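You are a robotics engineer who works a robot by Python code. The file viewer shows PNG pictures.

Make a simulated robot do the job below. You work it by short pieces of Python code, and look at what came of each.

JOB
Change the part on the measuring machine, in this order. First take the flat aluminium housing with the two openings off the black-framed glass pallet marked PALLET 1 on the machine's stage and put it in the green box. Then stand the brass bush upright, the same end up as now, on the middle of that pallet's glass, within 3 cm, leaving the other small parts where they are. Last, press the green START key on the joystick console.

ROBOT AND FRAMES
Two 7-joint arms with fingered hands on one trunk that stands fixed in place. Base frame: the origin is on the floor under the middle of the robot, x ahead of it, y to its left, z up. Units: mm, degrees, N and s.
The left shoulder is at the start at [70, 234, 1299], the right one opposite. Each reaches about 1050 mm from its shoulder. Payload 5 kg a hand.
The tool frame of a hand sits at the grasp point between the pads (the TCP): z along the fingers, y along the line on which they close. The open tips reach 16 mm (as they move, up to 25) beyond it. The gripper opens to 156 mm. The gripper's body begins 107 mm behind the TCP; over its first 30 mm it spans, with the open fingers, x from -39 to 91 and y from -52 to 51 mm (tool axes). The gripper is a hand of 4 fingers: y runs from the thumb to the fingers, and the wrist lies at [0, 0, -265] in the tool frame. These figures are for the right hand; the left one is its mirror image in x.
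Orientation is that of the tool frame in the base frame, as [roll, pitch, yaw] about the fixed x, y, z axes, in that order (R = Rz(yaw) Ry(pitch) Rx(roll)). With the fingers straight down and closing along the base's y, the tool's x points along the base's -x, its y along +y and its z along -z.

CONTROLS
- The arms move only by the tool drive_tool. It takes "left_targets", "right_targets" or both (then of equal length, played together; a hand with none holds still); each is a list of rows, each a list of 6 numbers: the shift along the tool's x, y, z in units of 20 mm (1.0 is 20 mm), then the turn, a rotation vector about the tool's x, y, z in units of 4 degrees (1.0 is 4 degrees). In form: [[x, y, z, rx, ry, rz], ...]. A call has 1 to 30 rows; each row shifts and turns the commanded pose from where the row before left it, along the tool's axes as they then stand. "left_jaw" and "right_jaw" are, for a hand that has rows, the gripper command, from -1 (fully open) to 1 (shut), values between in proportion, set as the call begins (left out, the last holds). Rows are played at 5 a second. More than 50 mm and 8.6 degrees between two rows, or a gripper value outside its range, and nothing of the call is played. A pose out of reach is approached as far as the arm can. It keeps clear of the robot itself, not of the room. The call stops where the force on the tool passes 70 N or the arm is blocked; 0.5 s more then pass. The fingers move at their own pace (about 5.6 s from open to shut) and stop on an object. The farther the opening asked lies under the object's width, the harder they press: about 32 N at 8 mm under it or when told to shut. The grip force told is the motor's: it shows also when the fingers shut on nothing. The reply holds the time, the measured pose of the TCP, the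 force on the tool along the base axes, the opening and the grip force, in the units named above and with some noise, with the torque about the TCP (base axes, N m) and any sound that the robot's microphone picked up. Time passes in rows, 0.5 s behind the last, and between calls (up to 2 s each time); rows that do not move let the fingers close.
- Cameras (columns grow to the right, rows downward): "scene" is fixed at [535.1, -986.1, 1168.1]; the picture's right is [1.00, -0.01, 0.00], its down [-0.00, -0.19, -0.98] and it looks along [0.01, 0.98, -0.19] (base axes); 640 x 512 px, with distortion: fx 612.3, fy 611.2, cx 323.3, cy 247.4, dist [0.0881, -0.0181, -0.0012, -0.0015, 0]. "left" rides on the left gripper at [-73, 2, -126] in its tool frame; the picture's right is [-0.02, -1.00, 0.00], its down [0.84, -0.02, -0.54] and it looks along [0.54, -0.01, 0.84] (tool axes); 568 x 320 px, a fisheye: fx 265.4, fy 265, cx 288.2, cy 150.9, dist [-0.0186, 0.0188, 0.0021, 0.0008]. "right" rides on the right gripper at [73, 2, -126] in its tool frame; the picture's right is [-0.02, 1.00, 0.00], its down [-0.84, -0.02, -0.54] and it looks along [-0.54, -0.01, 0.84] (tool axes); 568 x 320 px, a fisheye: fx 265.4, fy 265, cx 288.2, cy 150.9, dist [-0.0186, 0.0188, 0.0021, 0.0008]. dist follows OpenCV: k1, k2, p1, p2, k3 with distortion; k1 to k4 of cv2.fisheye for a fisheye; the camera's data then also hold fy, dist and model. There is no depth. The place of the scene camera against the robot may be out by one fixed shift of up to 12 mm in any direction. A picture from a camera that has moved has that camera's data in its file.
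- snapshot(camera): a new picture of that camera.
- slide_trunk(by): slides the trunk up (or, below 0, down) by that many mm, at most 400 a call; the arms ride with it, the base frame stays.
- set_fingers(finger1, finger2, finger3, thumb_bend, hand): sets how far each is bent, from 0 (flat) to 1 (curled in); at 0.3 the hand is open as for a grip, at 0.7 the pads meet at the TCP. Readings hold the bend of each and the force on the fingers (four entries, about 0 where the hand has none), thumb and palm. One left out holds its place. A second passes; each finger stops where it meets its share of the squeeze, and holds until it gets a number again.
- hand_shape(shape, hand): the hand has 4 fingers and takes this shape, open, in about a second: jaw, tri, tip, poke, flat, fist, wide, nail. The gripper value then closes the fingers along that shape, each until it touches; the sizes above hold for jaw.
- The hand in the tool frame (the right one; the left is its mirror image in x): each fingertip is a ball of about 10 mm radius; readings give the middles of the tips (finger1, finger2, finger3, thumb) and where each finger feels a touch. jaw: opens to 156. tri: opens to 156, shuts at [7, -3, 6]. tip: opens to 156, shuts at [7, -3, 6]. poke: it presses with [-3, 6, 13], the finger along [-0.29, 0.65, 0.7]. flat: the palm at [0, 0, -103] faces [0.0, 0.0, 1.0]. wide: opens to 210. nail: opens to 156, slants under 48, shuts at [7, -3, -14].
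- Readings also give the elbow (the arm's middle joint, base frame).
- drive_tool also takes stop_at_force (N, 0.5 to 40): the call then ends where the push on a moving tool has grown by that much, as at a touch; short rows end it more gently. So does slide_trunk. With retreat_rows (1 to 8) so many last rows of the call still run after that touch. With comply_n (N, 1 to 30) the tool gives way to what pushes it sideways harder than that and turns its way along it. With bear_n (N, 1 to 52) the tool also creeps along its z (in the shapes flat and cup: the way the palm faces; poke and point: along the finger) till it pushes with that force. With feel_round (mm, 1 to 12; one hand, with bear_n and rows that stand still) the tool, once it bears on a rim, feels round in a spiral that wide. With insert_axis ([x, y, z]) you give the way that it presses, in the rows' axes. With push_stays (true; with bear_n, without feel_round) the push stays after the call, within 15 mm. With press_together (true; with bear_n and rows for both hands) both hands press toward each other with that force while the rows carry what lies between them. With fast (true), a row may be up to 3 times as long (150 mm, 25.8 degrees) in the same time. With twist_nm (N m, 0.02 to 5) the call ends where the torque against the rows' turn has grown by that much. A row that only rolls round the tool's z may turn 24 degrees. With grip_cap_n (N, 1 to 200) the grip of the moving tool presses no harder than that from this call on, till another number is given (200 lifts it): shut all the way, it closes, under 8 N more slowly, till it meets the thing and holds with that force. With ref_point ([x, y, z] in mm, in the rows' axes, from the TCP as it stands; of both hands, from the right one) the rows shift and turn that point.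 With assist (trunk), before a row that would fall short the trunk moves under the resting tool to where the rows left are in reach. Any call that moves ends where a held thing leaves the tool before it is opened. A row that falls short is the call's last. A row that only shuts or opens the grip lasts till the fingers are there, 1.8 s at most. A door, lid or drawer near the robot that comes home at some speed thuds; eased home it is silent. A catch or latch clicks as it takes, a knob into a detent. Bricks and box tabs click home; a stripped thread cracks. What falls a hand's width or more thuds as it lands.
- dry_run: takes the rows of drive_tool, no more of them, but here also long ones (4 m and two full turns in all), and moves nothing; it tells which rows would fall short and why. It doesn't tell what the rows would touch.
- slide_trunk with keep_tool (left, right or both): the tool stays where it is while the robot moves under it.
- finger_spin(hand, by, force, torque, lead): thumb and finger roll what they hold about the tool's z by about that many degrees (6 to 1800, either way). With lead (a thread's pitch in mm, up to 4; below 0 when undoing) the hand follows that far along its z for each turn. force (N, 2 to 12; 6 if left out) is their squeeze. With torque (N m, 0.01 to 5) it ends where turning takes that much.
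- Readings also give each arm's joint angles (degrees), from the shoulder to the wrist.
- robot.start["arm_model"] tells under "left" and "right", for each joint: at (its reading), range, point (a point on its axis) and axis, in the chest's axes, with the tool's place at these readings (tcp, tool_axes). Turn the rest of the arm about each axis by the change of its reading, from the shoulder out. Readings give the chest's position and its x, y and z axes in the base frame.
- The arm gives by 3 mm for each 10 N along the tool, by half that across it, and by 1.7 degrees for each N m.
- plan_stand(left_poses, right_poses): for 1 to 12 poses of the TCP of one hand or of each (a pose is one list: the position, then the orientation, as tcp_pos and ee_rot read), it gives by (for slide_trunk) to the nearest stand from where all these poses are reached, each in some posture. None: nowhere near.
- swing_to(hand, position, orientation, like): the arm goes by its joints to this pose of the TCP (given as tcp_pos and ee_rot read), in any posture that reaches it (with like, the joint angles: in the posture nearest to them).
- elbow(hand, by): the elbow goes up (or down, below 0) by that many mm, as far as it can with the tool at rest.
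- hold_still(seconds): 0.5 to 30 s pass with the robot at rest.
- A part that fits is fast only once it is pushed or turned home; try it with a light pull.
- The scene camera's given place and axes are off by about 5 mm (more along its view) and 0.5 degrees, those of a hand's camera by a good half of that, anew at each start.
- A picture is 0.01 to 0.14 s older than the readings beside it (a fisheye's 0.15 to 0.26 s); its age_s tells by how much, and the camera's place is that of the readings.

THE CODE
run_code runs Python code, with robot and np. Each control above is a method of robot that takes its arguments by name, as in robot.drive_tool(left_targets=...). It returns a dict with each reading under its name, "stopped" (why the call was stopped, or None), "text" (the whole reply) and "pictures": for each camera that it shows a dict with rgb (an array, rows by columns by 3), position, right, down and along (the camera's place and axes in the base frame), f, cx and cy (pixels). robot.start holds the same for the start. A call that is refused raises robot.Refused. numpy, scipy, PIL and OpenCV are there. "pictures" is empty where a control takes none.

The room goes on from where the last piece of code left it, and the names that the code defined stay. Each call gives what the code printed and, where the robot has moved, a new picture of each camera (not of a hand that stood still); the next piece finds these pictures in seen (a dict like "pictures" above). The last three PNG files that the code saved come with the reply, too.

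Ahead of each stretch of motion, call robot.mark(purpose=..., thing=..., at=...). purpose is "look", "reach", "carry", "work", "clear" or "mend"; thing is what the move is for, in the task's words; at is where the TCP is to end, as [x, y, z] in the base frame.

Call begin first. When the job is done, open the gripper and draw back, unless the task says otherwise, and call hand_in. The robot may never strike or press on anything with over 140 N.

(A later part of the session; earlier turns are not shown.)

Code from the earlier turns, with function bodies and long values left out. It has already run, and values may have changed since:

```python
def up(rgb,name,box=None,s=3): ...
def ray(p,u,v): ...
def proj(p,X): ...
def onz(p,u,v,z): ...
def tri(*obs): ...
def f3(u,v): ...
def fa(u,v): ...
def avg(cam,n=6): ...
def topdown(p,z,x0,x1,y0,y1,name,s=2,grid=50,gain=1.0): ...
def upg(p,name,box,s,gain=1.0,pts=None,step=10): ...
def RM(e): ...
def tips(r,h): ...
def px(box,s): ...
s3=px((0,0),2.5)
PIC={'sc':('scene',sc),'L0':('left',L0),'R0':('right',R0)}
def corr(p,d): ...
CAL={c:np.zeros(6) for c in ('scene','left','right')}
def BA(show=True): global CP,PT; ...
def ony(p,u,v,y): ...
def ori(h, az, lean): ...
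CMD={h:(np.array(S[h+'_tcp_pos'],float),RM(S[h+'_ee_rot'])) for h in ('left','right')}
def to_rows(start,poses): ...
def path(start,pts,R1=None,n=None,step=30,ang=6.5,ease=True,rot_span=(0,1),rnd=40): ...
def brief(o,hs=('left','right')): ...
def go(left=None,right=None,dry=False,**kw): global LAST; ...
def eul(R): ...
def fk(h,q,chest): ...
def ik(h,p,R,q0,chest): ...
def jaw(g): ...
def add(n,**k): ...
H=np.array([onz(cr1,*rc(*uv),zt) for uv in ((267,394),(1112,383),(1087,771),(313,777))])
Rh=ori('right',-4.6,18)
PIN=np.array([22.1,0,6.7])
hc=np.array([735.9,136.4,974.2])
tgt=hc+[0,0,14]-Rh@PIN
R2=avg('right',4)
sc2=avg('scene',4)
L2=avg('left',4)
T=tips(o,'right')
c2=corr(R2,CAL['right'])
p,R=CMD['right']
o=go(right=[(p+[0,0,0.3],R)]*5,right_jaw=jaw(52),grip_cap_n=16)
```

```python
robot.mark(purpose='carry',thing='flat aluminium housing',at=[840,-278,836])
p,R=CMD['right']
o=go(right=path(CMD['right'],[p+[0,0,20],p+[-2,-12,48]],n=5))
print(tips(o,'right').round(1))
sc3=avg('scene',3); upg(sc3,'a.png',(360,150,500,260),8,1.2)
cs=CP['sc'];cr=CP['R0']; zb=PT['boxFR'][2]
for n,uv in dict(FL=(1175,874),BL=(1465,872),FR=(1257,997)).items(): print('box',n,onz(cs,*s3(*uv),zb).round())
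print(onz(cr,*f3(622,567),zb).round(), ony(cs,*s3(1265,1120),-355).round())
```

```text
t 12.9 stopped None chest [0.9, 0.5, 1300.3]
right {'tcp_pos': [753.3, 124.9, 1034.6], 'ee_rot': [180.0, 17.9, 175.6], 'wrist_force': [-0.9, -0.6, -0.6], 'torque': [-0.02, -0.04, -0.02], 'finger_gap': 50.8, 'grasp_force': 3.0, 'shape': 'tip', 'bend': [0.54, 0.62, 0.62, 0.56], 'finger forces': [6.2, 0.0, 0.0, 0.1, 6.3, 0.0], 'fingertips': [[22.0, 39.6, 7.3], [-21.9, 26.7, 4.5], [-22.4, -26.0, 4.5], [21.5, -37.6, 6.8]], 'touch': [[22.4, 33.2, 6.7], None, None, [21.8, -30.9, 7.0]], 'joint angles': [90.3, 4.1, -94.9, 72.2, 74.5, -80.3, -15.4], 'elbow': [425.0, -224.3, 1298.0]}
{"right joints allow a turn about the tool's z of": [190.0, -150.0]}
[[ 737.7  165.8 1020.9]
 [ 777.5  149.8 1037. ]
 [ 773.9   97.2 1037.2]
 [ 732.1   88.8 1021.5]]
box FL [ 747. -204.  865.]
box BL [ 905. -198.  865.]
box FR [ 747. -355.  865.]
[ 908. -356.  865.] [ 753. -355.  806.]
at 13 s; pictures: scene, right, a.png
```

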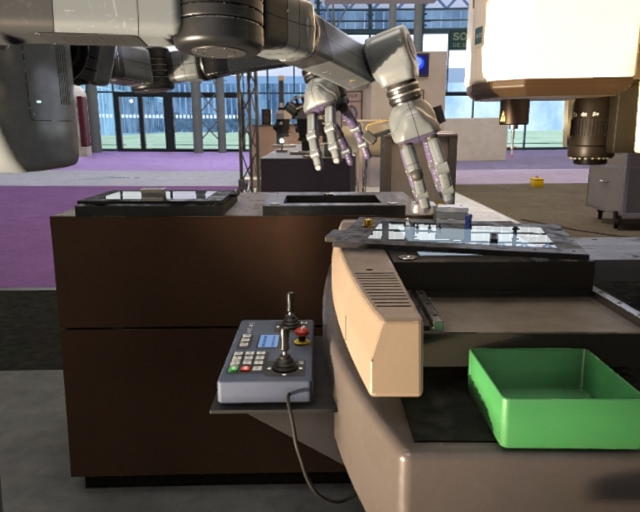

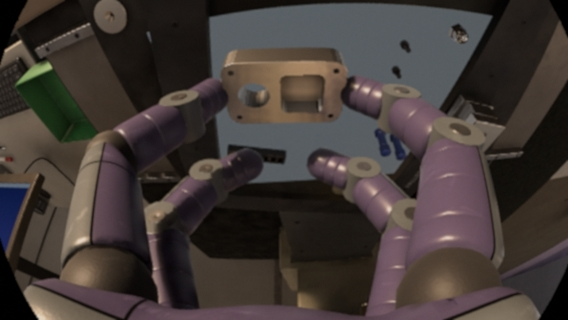

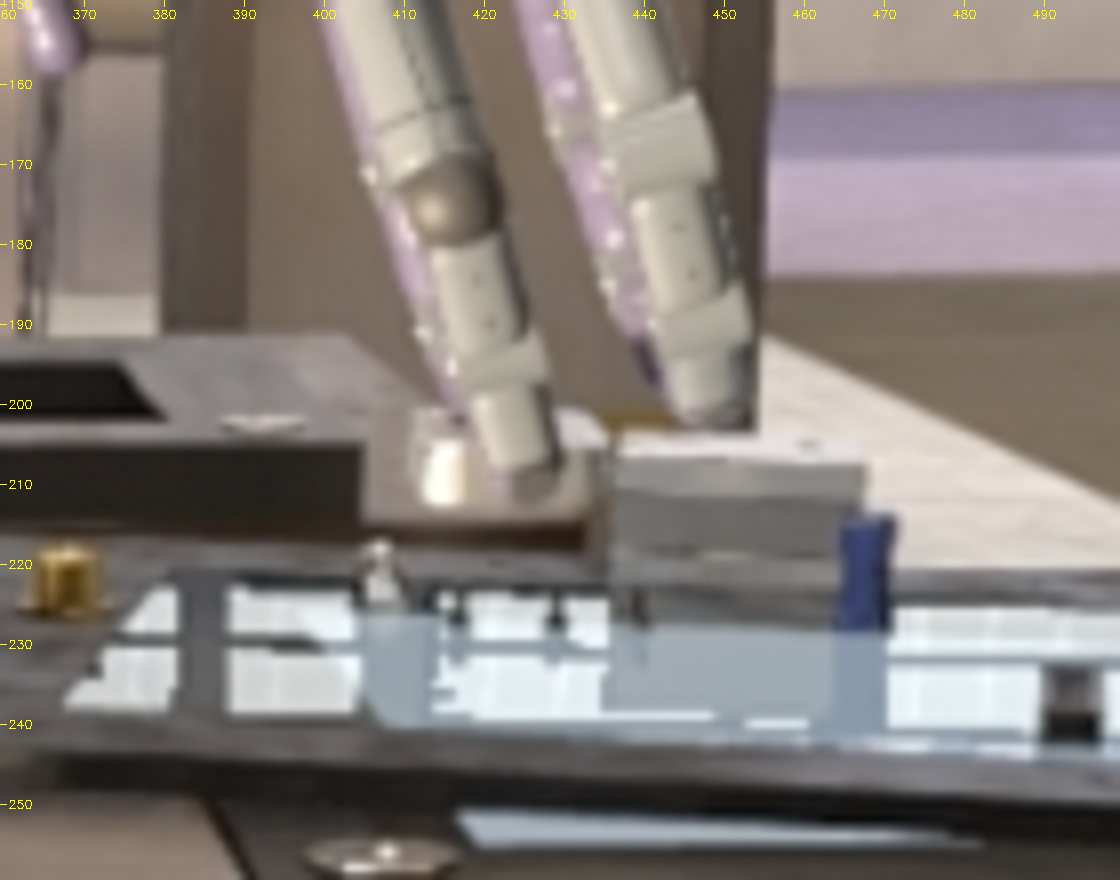

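```python
Rb=ori('right',0,18)
o=go(right=path(CMD['right'],[[822,-272,1010],[832,-278,915]],Rb,step=28,rnd=60),right_jaw=jaw(46))
print(tips(o,'right').round(1))
R3=avg('right',4); sc3=avg('scene',3)
c3=corr(R3,CAL['right'])
upg(c3,'a.png',(84,0,484,260),4,1.4,pts=[[747,-202,865],[906,-200,865],[747,-355,865],[907,-356,865]],step=20)
upg(sc3,'b.png',(400,200,640,470),5,1.2,step=20)
```

```text
t 17.4 stopped None chest [-0.9, 0.2, 1298.6]
right {'tcp_pos': [831.6, -276.7, 914.6], 'ee_rot': [180.0, 18.0, 179.9], 'wrist_force': [-0.4, 0.2, -0.8], 'torque': [0.0, -0.01, -0.01], 'finger_gap': 48.4, 'grasp_force': 9.8, 'shape': 'tip', 'bend': [0.54, 0.66, 0.66, 0.56], 'finger forces': [12.7, 0.0, 0.0, 0.0, 12.8, 0.1], 'fingertips': [[22.0, 39.6, 7.3], [-22.5, 19.2, 2.5], [-21.4, -18.6, 3.5], [21.5, -37.6, 6.8]], 'touch': [[21.5, 32.8, 6.8], None, None, [21.7, -30.6, 6.7]], 'joint angles': [82.0, 40.2, -97.4, 74.9, 75.5, -62.0, -50.2], 'elbow': [357.3, -435.9, 1255.8]}
{"right joints allow a turn about the tool's z of": [230.0, -120.0]}
[[ 813.  -237.1  900.9]
 [ 853.8 -257.5  919.2]
 [ 853.  -295.3  917.9]
 [ 813.2 -314.3  901.5]]
at 17 s; pictures: scene, right, a.png, b.png
```

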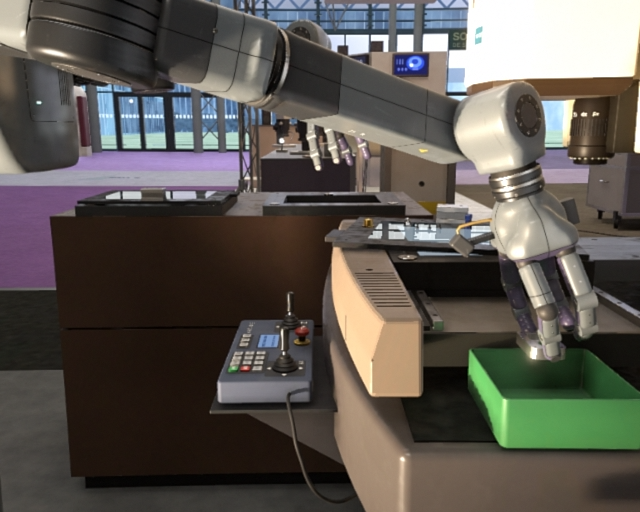

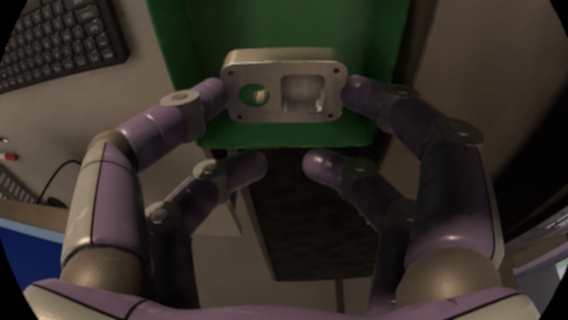

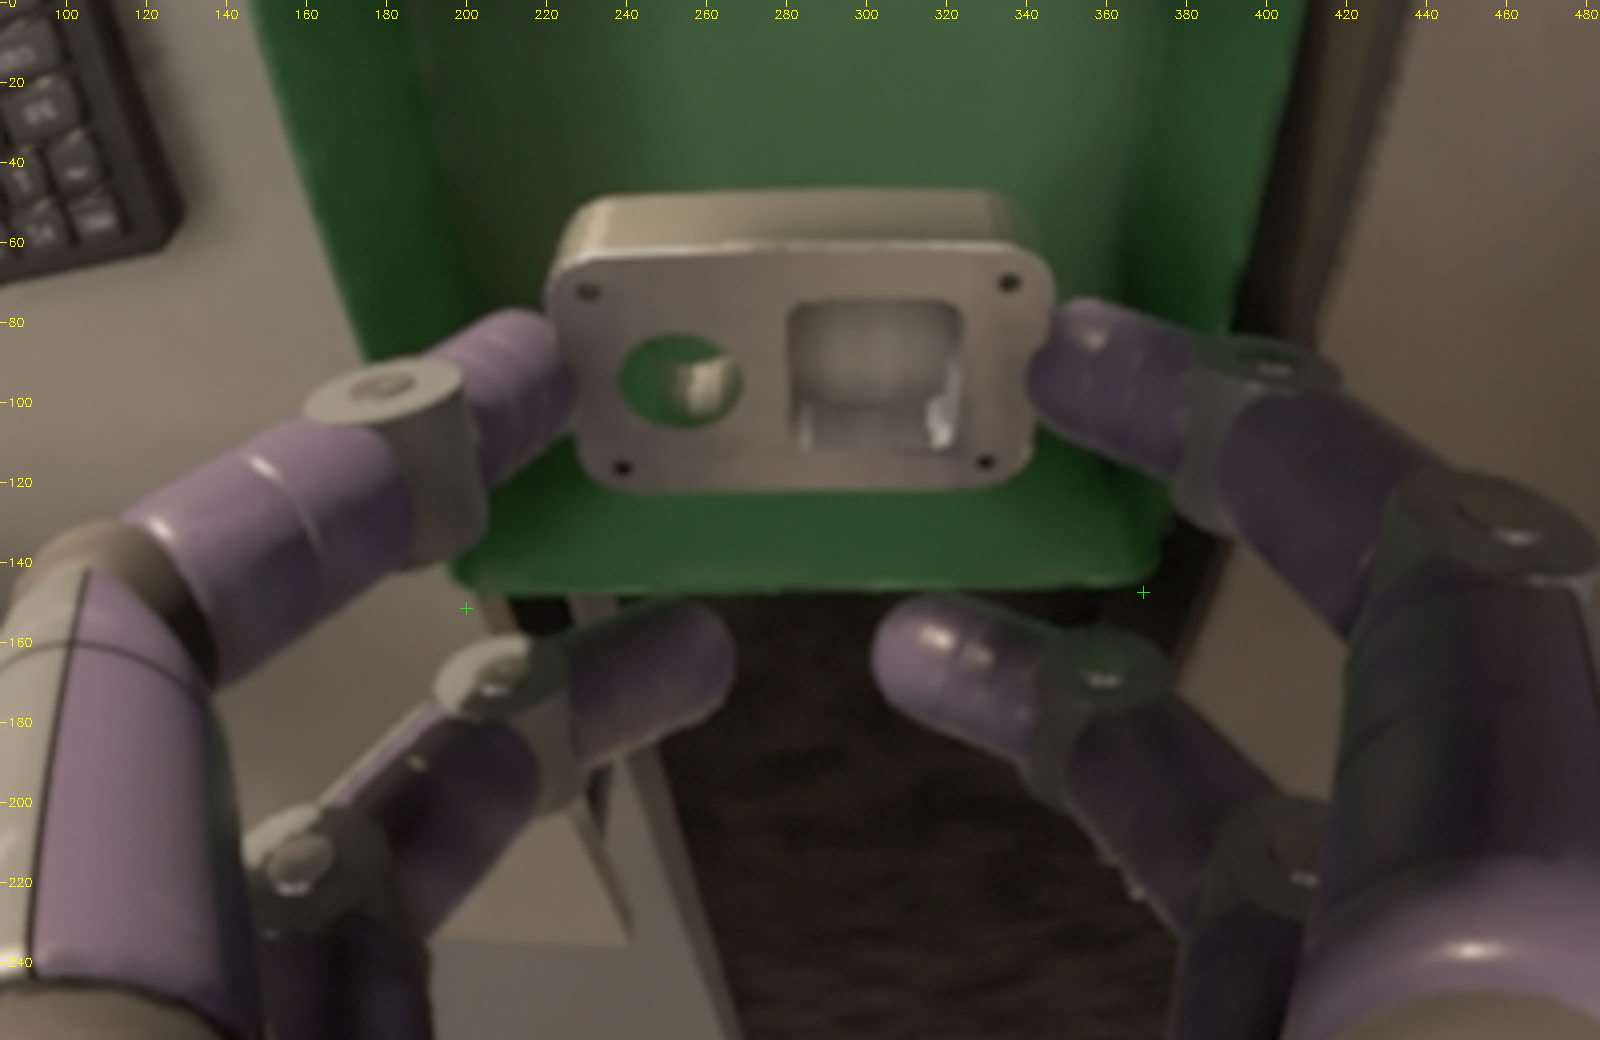

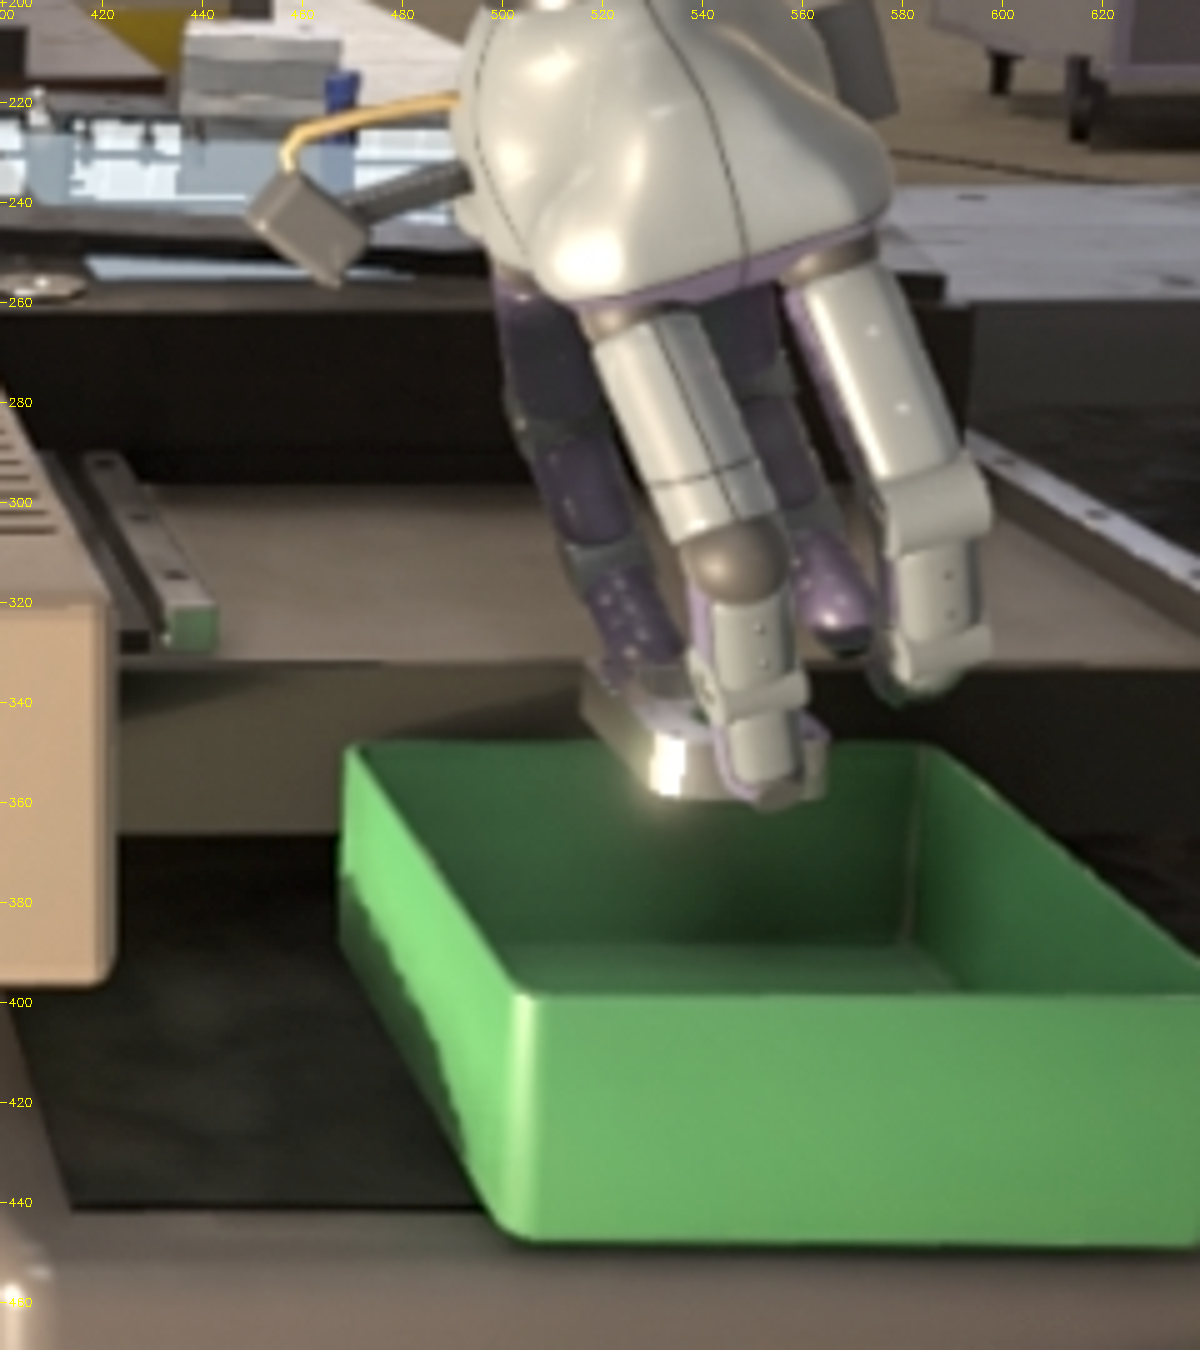

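```python
q=px((84,0),4)
tp,tR=np.array(o['right_tcp_pos']),RM(o['right_ee_rot'])
def intool(c,u,v,x):
    oo,d=ray(c,u,v); oo=tR.T@(oo-tp); d=tR.T@d; return (oo+d*(x-oo[0])/d[0]).round(1)
for x in (32,34):
    print(x,'PIP',intool(c3,*q(1510,520),x),'outer',intool(c3,485,138,x),'DIP',intool(c3,*q(1265,360),x),intool(c3,*q(1342,375),x),'thumb DIP',intool(c3,*q(382,387),x))
print('thumb ball outer',intool(c3,88,150,22),intool(c3,65,200,22))
for uv in ((255,5),(365,355),(450,575),(1305,5),(1230,320),(1160,560),(800,588)): print(onz(c3,*q(*uv),865).round(1))
for uv in ((405,5),(470,300),(1175,5),(1125,280)): print('floor',onz(c3,*q(*uv),808).round(1))
cs3=corr(sc3,CAL['scene']); w=px((400,200),5)
X,_=tri((cs3,*w(735,560)),(c3,110,151)); print('thumb PIP',X,tR.T@(X-tp),_)
up(R3['rgb'],'a.png',None,3)
```

```text
32 PIP [ 32.   67.1 -55.3] outer [ 32.   74.9 -61.4] DIP [ 32.   56.8 -16.3] [ 32.   65.5 -20.1] thumb DIP [ 32.  -45.6 -19.8]
34 PIP [ 34.   63.9 -59. ] outer [ 34.   71.3 -64.8] DIP [ 34.   54.2 -22. ] [ 34.   62.4 -25.6] thumb DIP [ 34.  -43.  -25.3]
thumb ball outer [ 22.  -85.  -48.4] [ 22.  -72.6 -80.6]
[ 762.9 -355.6  865. ]
[ 832.6 -356.2  865. ]
[ 895.1 -356.6  865. ]
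[ 769.1 -199.1  865. ]
[ 829.6 -199.   865. ]
[ 894.8 -198.7  865. ]
[ 902.3 -278.2  865. ]
floor [ 784.4 -354.3  808. ]
floor [ 860.3 -356.1  808. ]
floor [ 789.8 -199.9  808. ]
floor [ 859.4 -200.8  808. ]
thumb PIP [ 792.4 -342.2  960.8] [ 22.89604968 -65.56831711 -56.01693227] [2.6, 2.6]
at 17 s; pictures: a.png
```

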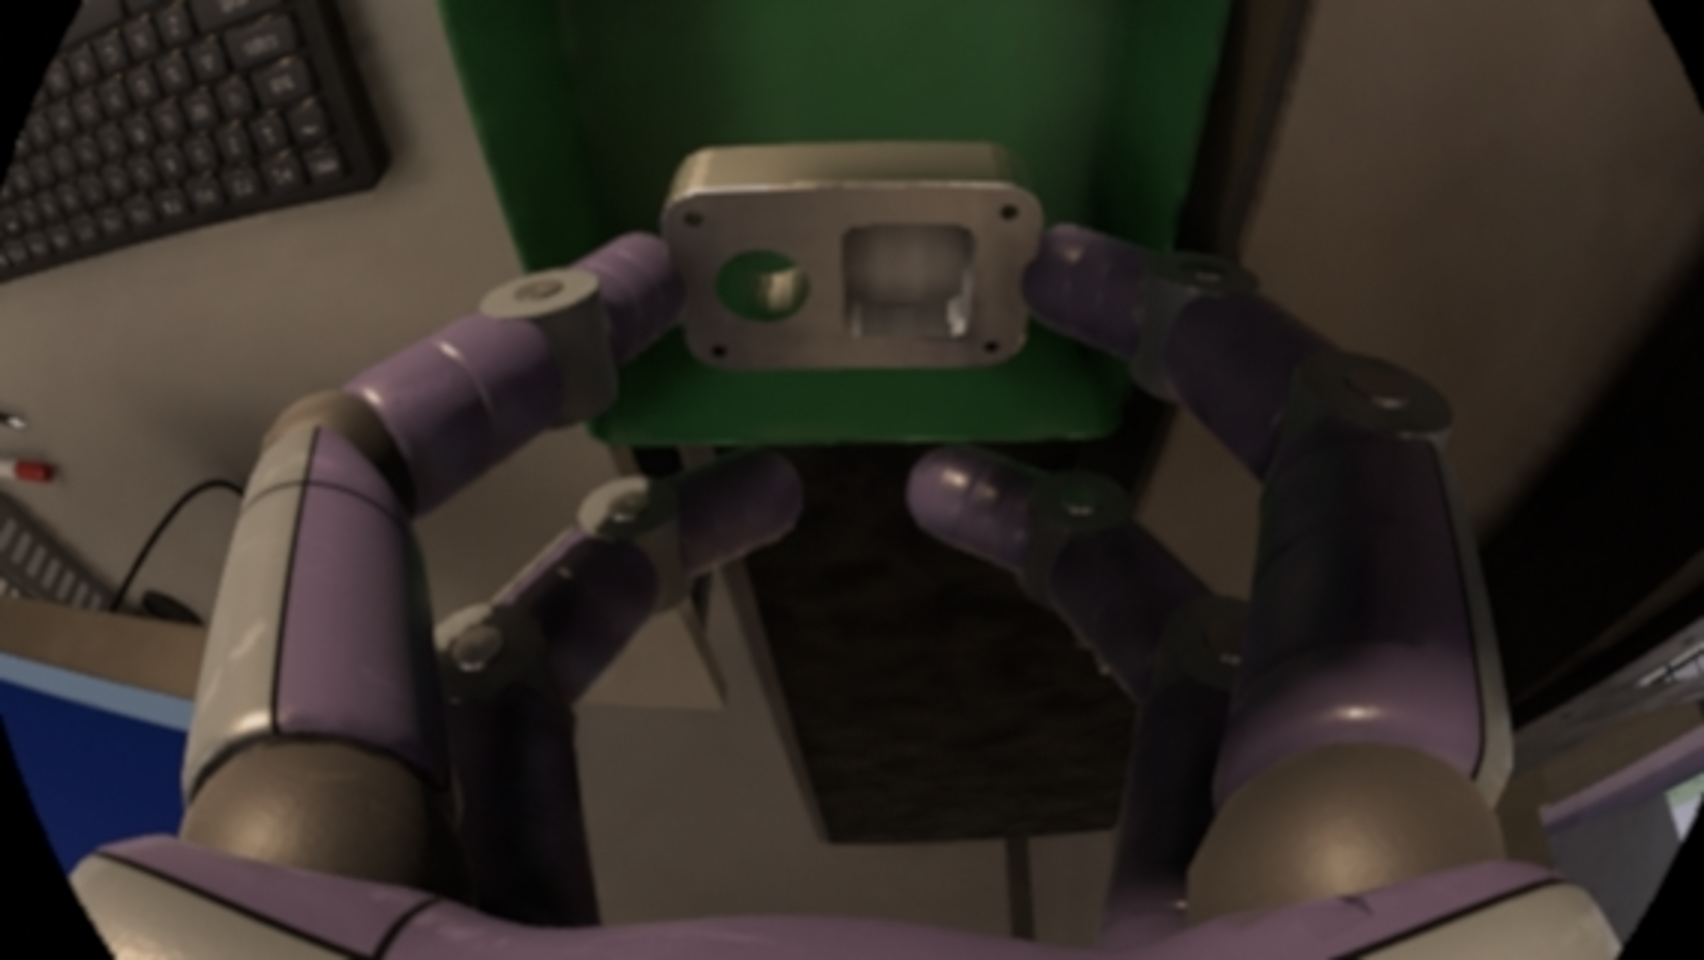

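```python
Rb=ori('right',42,17)
PIN=np.array([21.8,1,7.0])
t1=np.array([824,-277.5,834])-Rb@PIN
robot.mark(purpose='carry',thing='flat aluminium housing',at=(t1+[0,0,-15]).round().tolist())
ps=path(CMD['right'],[t1],Rb,n=10,rot_span=(0,.75))
d=go(right=ps,dry=True)
if 'short' not in d['text']:
    o=go(right=ps)
    print(tips(o,'right').round(1))
    if not o['stopped'] and np.linalg.norm(o['right_wrist_force'])<3:
        o=go(right=path(CMD['right'],[t1+[0,0,-22]],n=11,ease=False),stop_at_force=2.0)
        print(tips(o,'right').round(1))
```

```text
every row is in reach
right fingertips at the last pose, as now bent (base frame): [[798.0, -248.0, 835.0], [842.0, -236.0, 851.0], [868.0, -265.0, 851.0], [850.0, -306.0, 835.0]]
t 19.9 stopped None chest [0.8, 0.4, 1297.6]
right {'tcp_pos': [839.1, -265.3, 846.2], 'ee_rot': [-179.9, 17.0, -138.1], 'wrist_force': [-0.3, 0.0, -0.9], 'torque': [0.02, -0.01, 0.02], 'finger_gap': 49.4, 'grasp_force': 14.6, 'shape': 'tip', 'bend': [0.55, 0.67, 0.67, 0.56], 'finger forces': [13.5, 0.0, 0.1, 0.0, 13.5, 0.1], 'fingertips': [[22.0, 39.6, 7.3], [-21.6, 19.2, 2.4], [-22.1, -19.1, 2.6], [21.5, -37.6, 6.8]], 'touch': [[21.6, 32.8, 7.6], None, None, [22.3, -31.0, 7.2]], 'joint angles': [75.8, 33.2, -93.0, 57.7, 91.1, -58.5, -108.7], 'elbow': [370.9, -400.7, 1221.5]}
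{"right joints allow a turn about the tool's z of": [280.0, -60.0]}
[[ 798.6 -248.4  832.7]
 [ 842.2 -236.7  850.2]
 [ 868.1 -264.9  850.2]
 [ 850.4 -305.7  833.5]]
t 22.3 stopped stopped in row 10 (right hand): the force on the tool changed by as much as was asked; the commanded pose now lies on the row's line, as far along as the tool got chest [0.6, 0.4, 1297.6]
right {'tcp_pos': [839.9, -265.2, 831.7], 'ee_rot': [-179.9, 16.8, -138.2], 'wrist_force': [-0.7, 0.2, -0.1], 'torque': [0.0, 0.01, -0.01], 'finger_gap': 46.3, 'grasp_force': 15.0, 'shape': 'tip', 'bend': [0.55, 0.7, 0.7, 0.56], 'finger forces': [16.2, 0.1, 0.1, 0.0, 16.0, 0.0], 'fingertips': [[22.5, 40.4, 6.4], [-21.7, 14.4, 1.5], [-21.6, -13.2, 0.6], [21.7, -37.0, 7.7]], 'touch': [[22.0, 33.4, 5.7], None, None, [22.5, -31.8, 7.4]], 'joint angles': [74.6, 32.2, -92.6, 55.8, 90.8, -57.7, -109.6], 'elbow': [373.5, -393.7, 1214.1]}
{"right joints allow a turn about the tool's z of": [280.0, -60.0], 'stopped in row 10 (right hand)': "the force on the tool changed by as much as was asked; the commanded pose now lies on the row's line, as far along as the tool got"}
[[ 798.3 -248.2  819. ]
 [ 846.1 -240.3  836.5]
 [ 864.2 -261.1  837.4]
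 [ 850.7 -305.2  818.1]]
at 22 s; pictures: scene, right
```

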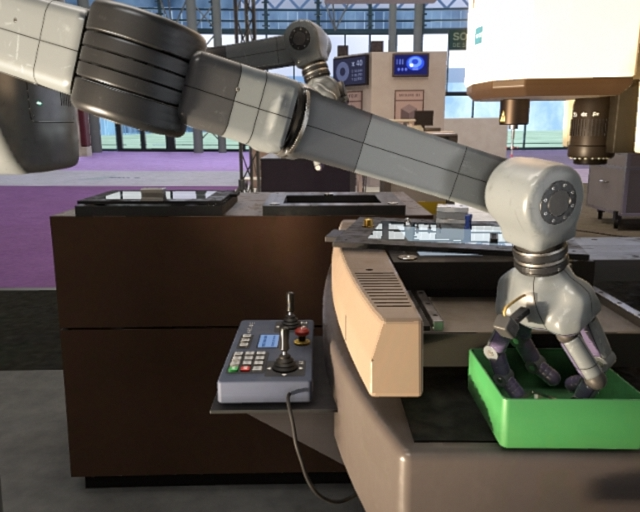

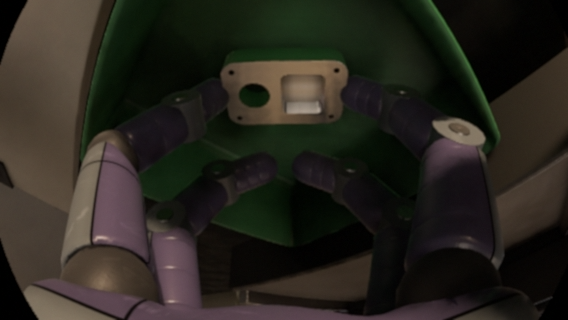

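```python
robot.mark(purpose='clear',thing='flat aluminium housing',at=[835,-268,920])
o=robot.set_fingers(finger1=0.505,thumb_bend=0.505,hand='right'); brief(o,['right'])
```

```text
t 23.5 stopped None chest [0.6, 0.4, 1297.6]
right {'tcp_pos': [839.9, -265.1, 831.5], 'ee_rot': [-179.9, 16.8, -138.2], 'wrist_force': [-0.9, 0.0, 0.2], 'mean force': [-0.02, -0.08, 0.03], 'torque': [-0.01, 0.0, 0.01], 'finger_gap': 83.2, 'grasp_force': 0.0, 'shape': 'fingers', 'bend': [0.5, 0.7, 0.7, 0.5], 'finger forces': [0.0, 0.1, 0.0, 0.1, 0.1, 0.0], 'fingertips': [[22.3, 48.4, 6.5], [-21.7, 14.4, 1.5], [-21.6, -13.2, 0.6], [21.6, -48.7, 5.8]], 'joint angles': [74.5, 32.2, -92.6, 55.8, 90.8, -57.7, -109.6], 'elbow': [373.5, -393.7, 1214.1]}
at 23 s; pictures: scene, right
```

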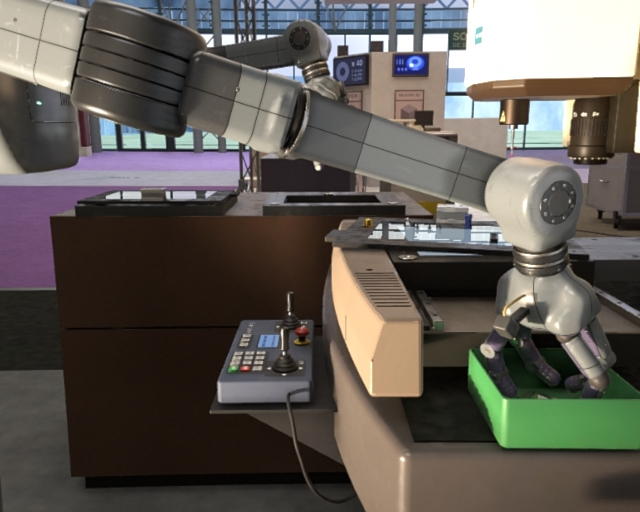

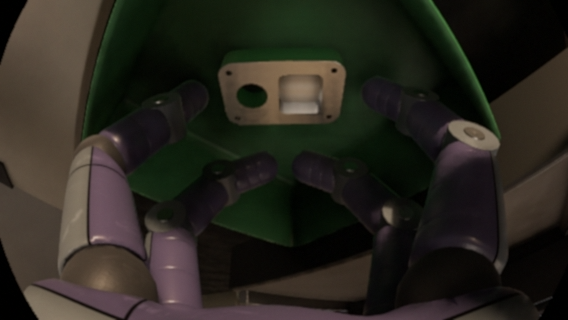

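```python
CMD['right']=(np.array(o['right_tcp_pos'],float),RM(o['right_ee_rot']))
o=go(right=path(CMD['right'],[[838,-266,915]],n=6))
print(tips(o,'right').round(1))
Rk=ori('right',10,5); Rl=ori('left',-10,28)
PINL=np.array([-21.8,0,3.0])
bc=np.array([640.4,223.2,975.5])
tl=bc+[-12,3,45]-Rl@PINL
pr=path(CMD['right'],[[760,-255,1025],[540,-170,1025],[385,-60,900]],Rk,n=22,rnd=70)
pl=path(CMD['left'],[tl+[-12,25,35],tl],Rl,n=22)
go(left=pl,right=pr,dry=True); print(tl)
```

```text
t 24.9 stopped None chest [0.5, 0.5, 1297.5]
right {'tcp_pos': [836.4, -266.8, 915.8], 'ee_rot': [-179.8, 16.9, -138.2], 'wrist_force': [-0.8, -0.1, 0.8], 'torque': [-0.01, 0.02, -0.02], 'finger_gap': 82.1, 'grasp_force': 0.0, 'shape': 'fingers', 'bend': [0.5, 0.7, 0.7, 0.5], 'finger forces': [0.0, 0.0, 0.0, 0.0, 0.0, 0.0], 'fingertips': [[22.3, 48.4, 6.5], [-22.2, 12.4, 0.9], [-21.6, -13.2, 0.6], [21.6, -48.6, 6.2]], 'joint angles': [80.6, 37.6, -91.6, 65.0, 90.6, -63.8, -105.4], 'elbow': [363.6, -422.4, 1248.4]}
{"right joints allow a turn about the tool's z of": [270.0, -60.0]}
[[ 789.7 -243.7  902.9]
 [ 844.2 -243.2  921.4]
 [ 860.7 -262.8  921.5]
 [ 854.7 -315.7  903.8]]
every row is in reach
left fingertips at the last pose, as now bent (base frame): [[616.0, 139.0, 1017.0], [654.0, 133.0, 1038.0], [685.0, 306.0, 1038.0], [646.0, 313.0, 1018.0]]
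right fingertips at the last pose, as now bent (base frame): [[353.0, -17.0, 894.0], [403.0, -45.0, 903.0], [407.0, -71.0, 903.0], [371.0, -114.0, 894.0]]
[ 645.96881554  223.1021438  1033.38332285]
at 25 s; pictures: scene, right
```

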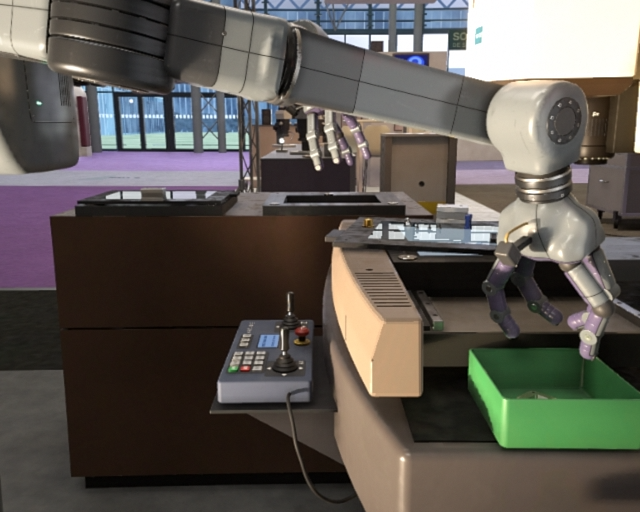

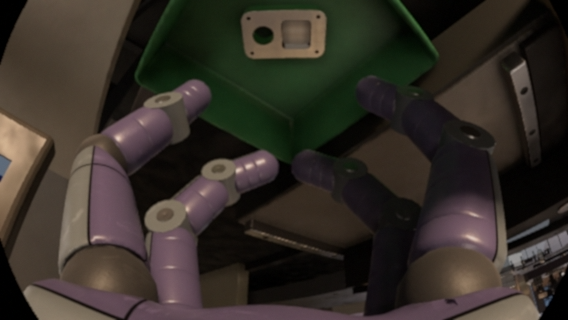

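```python
robot.mark(purpose='reach',thing='brass bush',at=(bc-Rl@PINL).round().tolist())
robot.hand_shape(shape='tip',hand='left')
o=go(left=pl,right=pr,left_jaw=jaw(42))
T=tips(o,'left'); print(T.round(1)); O4=o
L4=avg('left',5); R4=avg('right',5); sc4=avg('scene',4)
c4=corr(L4,CAL['left'])
upg(c4,'a.png',(200,0,380,130),8,1.4,pts=np.vstack([T,PT['bush']]))
upg(corr(R4,CAL['right']),'b.png',(220,0,460,160),6,1.4,pts=[PT['green'],PT['red'],PT['arrF'],PT['arrL']])
```

```text
t 31.0 stopped None chest [0.1, -0.1, 1299.0]
left {'tcp_pos': [648.1, 223.9, 1033.1], 'ee_rot': [179.9, -28.1, -10.0], 'wrist_force': [-0.1, -0.1, -0.4], 'torque': [0.01, 0.01, 0.01], 'finger_gap': 41.4, 'grasp_force': 0.0, 'shape': 'tip', 'bend': [0.59, 0.59, 0.59, 0.59], 'finger forces': [0.0, 0.0, 0.1, 0.1, 0.0, 0.1], 'fingertips': [[-21.9, 29.6, 5.8], [21.8, 30.6, 6.2], [21.8, -30.0, 5.7], [-21.9, -30.7, 6.8]], 'joint angles': [71.4, 67.8, -71.0, 109.9, -110.9, 69.9, 123.0], 'elbow': [228.1, 550.0, 1259.2]}
right {'tcp_pos': [384.2, -61.0, 902.9], 'ee_rot': [179.8, 5.3, -169.8], 'wrist_force': [0.4, 0.2, 1.1], 'torque': [-0.03, 0.0, -0.03], 'finger_gap': 82.1, 'grasp_force': 0.1, 'shape': 'fingers', 'bend': [0.5, 0.7, 0.7, 0.5], 'finger forces': [0.1, 0.0, 0.0, 0.0, 0.1, 0.0], 'fingertips': [[22.3, 48.4, 6.5], [-22.2, 12.4, 0.9], [-21.6, -13.2, 0.6], [21.6, -48.6, 6.2]], 'joint angles': [52.0, 51.7, -85.1, 143.8, 50.8, -92.5, -10.5], 'elbow': [265.7, -490.1, 1153.1]}
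{"left joints allow a turn about the tool's z of": [290.0, -50.0], "right joints allow a turn about the tool's z of": [200.0, -160.0]}
[[ 626.6  197.6 1017.7]
 [ 664.6  189.9 1037.9]
 [ 674.9  249.6 1038.3]
 [ 637.6  256.9 1016.7]]
at 31 s; pictures: scene, right, left, a.png, b.png
```

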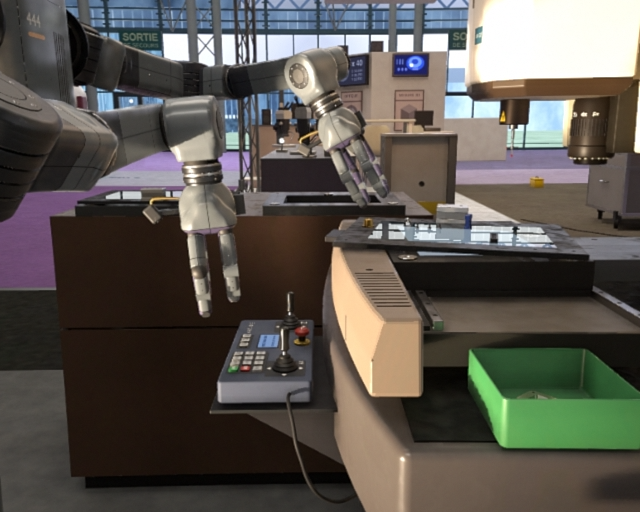

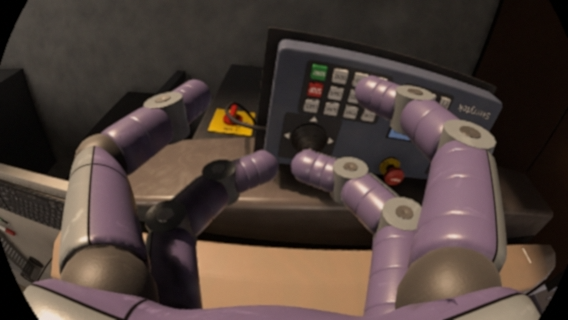

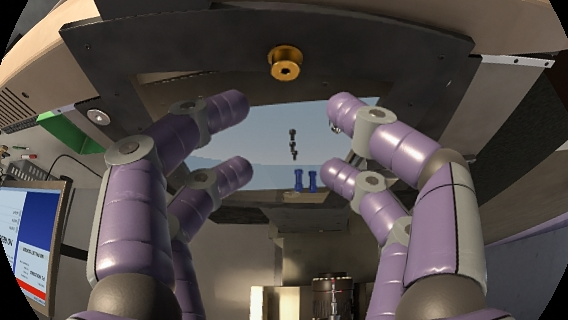

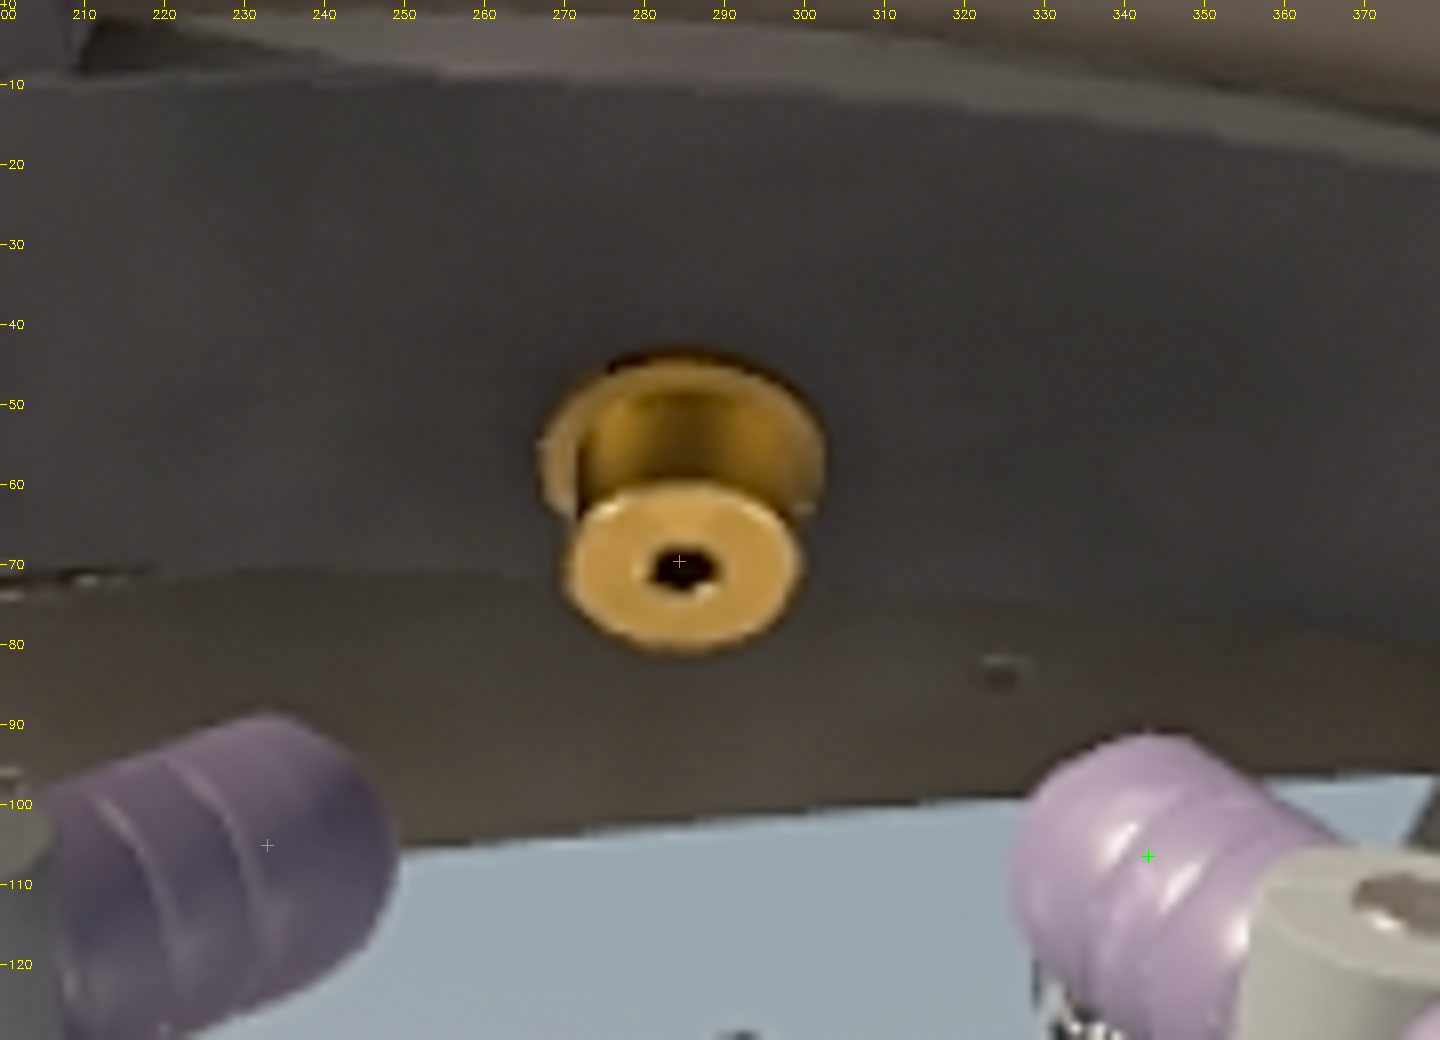

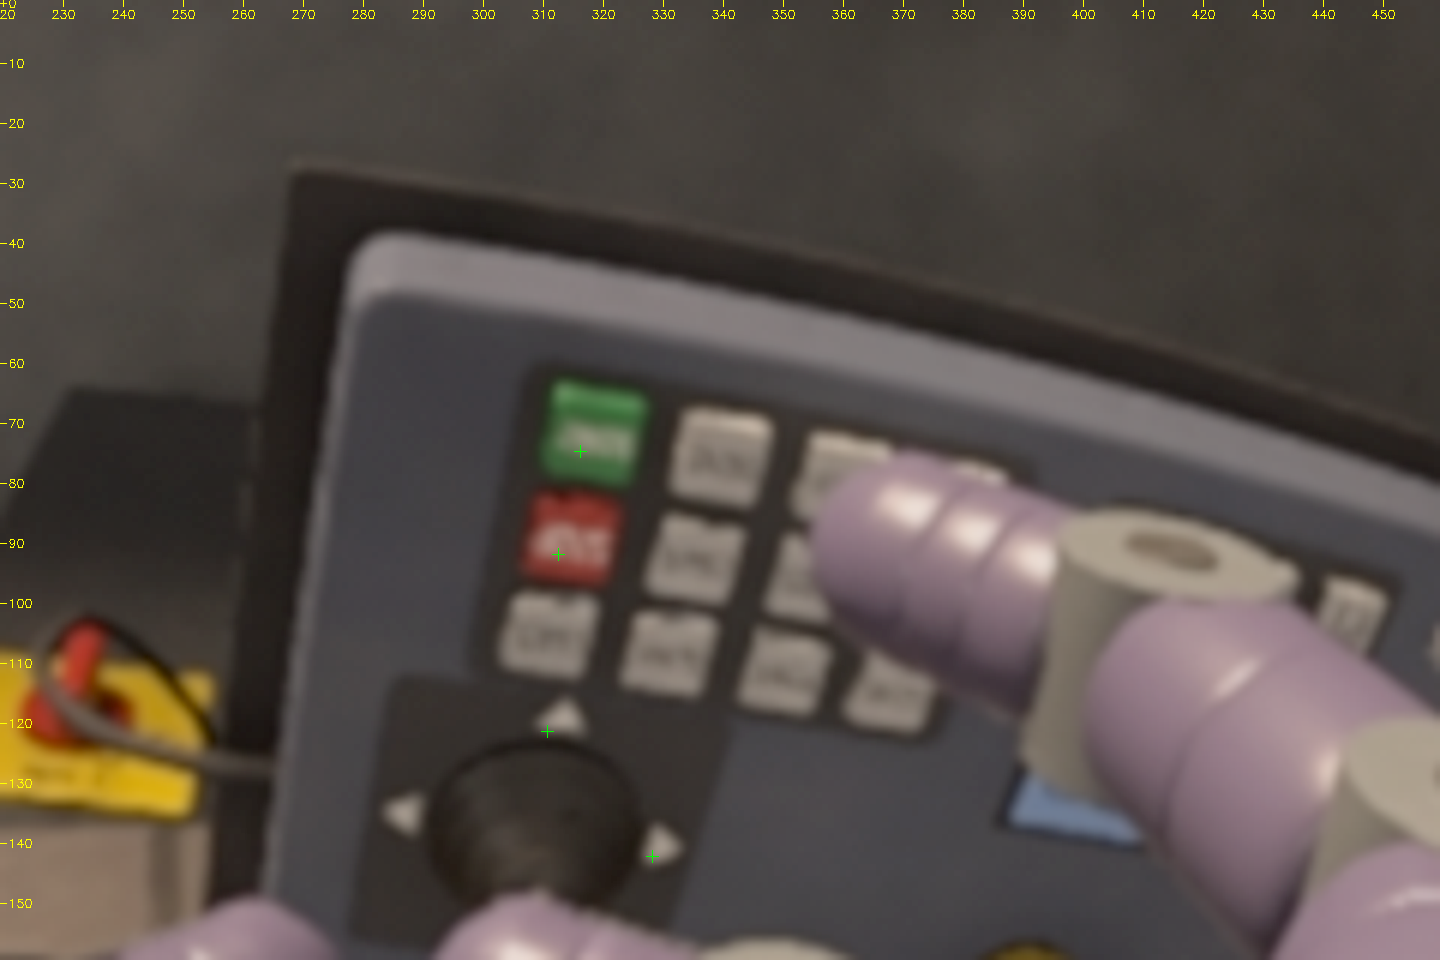

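```python
la=px((200,0),8); rb=px((220,0),6); r2_=px((170,0),6)
PIC['L4']=('left',L4); PIC['R4']=('right',R4); PIC['R2']=('right',R2)
add('bush',L4=la(684,567)); add('sc3',L4=la(1001,675))
add('green',R4=rb(593,443)); add('red',R4=rb(571,544)); add('arrF',R4=rb(562,719)); add('arrL',R4=rb(660,845))
add('h1',R2=r2_(380,344)); add('h2',R2=r2_(964,330))
BA(False)
for n in ('bush','green','red','gFR','gFL','gBL','pFR','pFL','pBR','joyR'): print(n,PT[n].round(1))
print(CAL)
b=onz(CP['L4'],*la(684,567),PT['bush'][2]); print(b, onz(CP['L4'],*la(566,567),b[2]),onz(CP['L4'],*la(802,567),b[2]))
PINL=np.array([-21.9,-0.3,6.0])
offL=np.array(O4['left_tcp_pos'])-CMD['left'][0]; print(offL)
bc=np.array([b[0],b[1],975.3])
tg=bc-Rl@PINL-offL
robot.mark(purpose='reach',thing='brass bush',at=(bc-Rl@PINL).round().tolist())
o=go(left=path(CMD['left'],[tg+[0,0,18],tg],n=7,rnd=10),stop_at_force=3)
T=tips(o,'left'); print(T.round(1),(T[0]+T[3])/2)
L5=avg('left',4); c5=corr(L5,CAL['left']); sc5=avg('scene',4)
upg(c5,'a.png',(200,40,380,170),8,1.4,pts=np.vstack([T,b,(T[0]+T[3])/2]))
upg(corr(sc5,CAL['scene']),'b.png',(330,180,420,250),12,1.3)
```

```text
bush [640.4 223.4 979.9]
green [396.2 -24.7 764.2]
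red [416.3 -24.6 764. ]
gFR [629.   92.4 963. ]
gFL [677.  305.7 963. ]
gBL [993.  233.1 959.5]
pFR [565.7  58.7 962.8]
pFL [634.  366.9 962.6]
pBR [972.5 -32.6 961.7]
joyR [481.8 -18.8 831.3]
{'scene': array([  4.94000242,   2.26184506, -13.69314082,  -0.30950629,
        -0.25179894,  -0.03872493]), 'left': array([ 0.29485945, -3.70446979, -4.18153761, -0.18733857,  0.22477713,
        0.28805876]), 'right': array([ 1.52603507,  3.06572013, -1.56141556,  0.00422829,  0.19094234,
       -0.07790409])}
[640.56610804 223.46831405 979.9232828 ] [639.03989689 213.91468269 979.9232828 ] [641.93363635 233.02863689 979.9232828 ]
[ 2.13118446  0.7978562  -0.28332285]
t 33.8 stopped stopped in row 7 (left hand): the force on the tool changed by as much as was asked; the commanded pose now lies on the row's line, as far along as the tool got chest [-0.0, -0.2, 1299.0]
left {'tcp_pos': [656.0, 219.2, 991.6], 'ee_rot': [179.8, -28.1, -10.0], 'wrist_force': [0.3, 0.3, 0.9], 'torque': [-0.03, -0.01, 0.02], 'finger_gap': 41.5, 'grasp_force': 0.0, 'shape': 'tip', 'bend': [0.59, 0.59, 0.59, 0.59], 'finger forces': [0.9, 0.1, 0.1, 0.0, 0.0, 0.1], 'fingertips': [[-21.9, 29.6, 5.8], [21.8, 30.6, 6.2], [21.8, -30.0, 5.7], [-21.9, -30.7, 6.8]], 'touch': [[-27.4, 29.6, 16.6], None, None, None], 'joint angles': [68.3, 65.8, -72.4, 107.7, -114.1, 66.4, 123.7], 'elbow': [232.1, 540.9, 1246.7]}
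{"left joints allow a turn about the tool's z of": [300.0, -50.0], 'stopped in row 7 (left hand)': "the force on the tool changed by as much as was asked; the commanded pose now lies on the row's line, as far along as the tool got"}
[[634.5 192.9 976.3]
 [672.4 185.2 996.5]
 [682.8 244.9 996.7]
 [645.5 252.2 975.2]] [639.98976794 222.55918676 975.72578084]
at 34 s; pictures: scene, left, a.png, b.png
```

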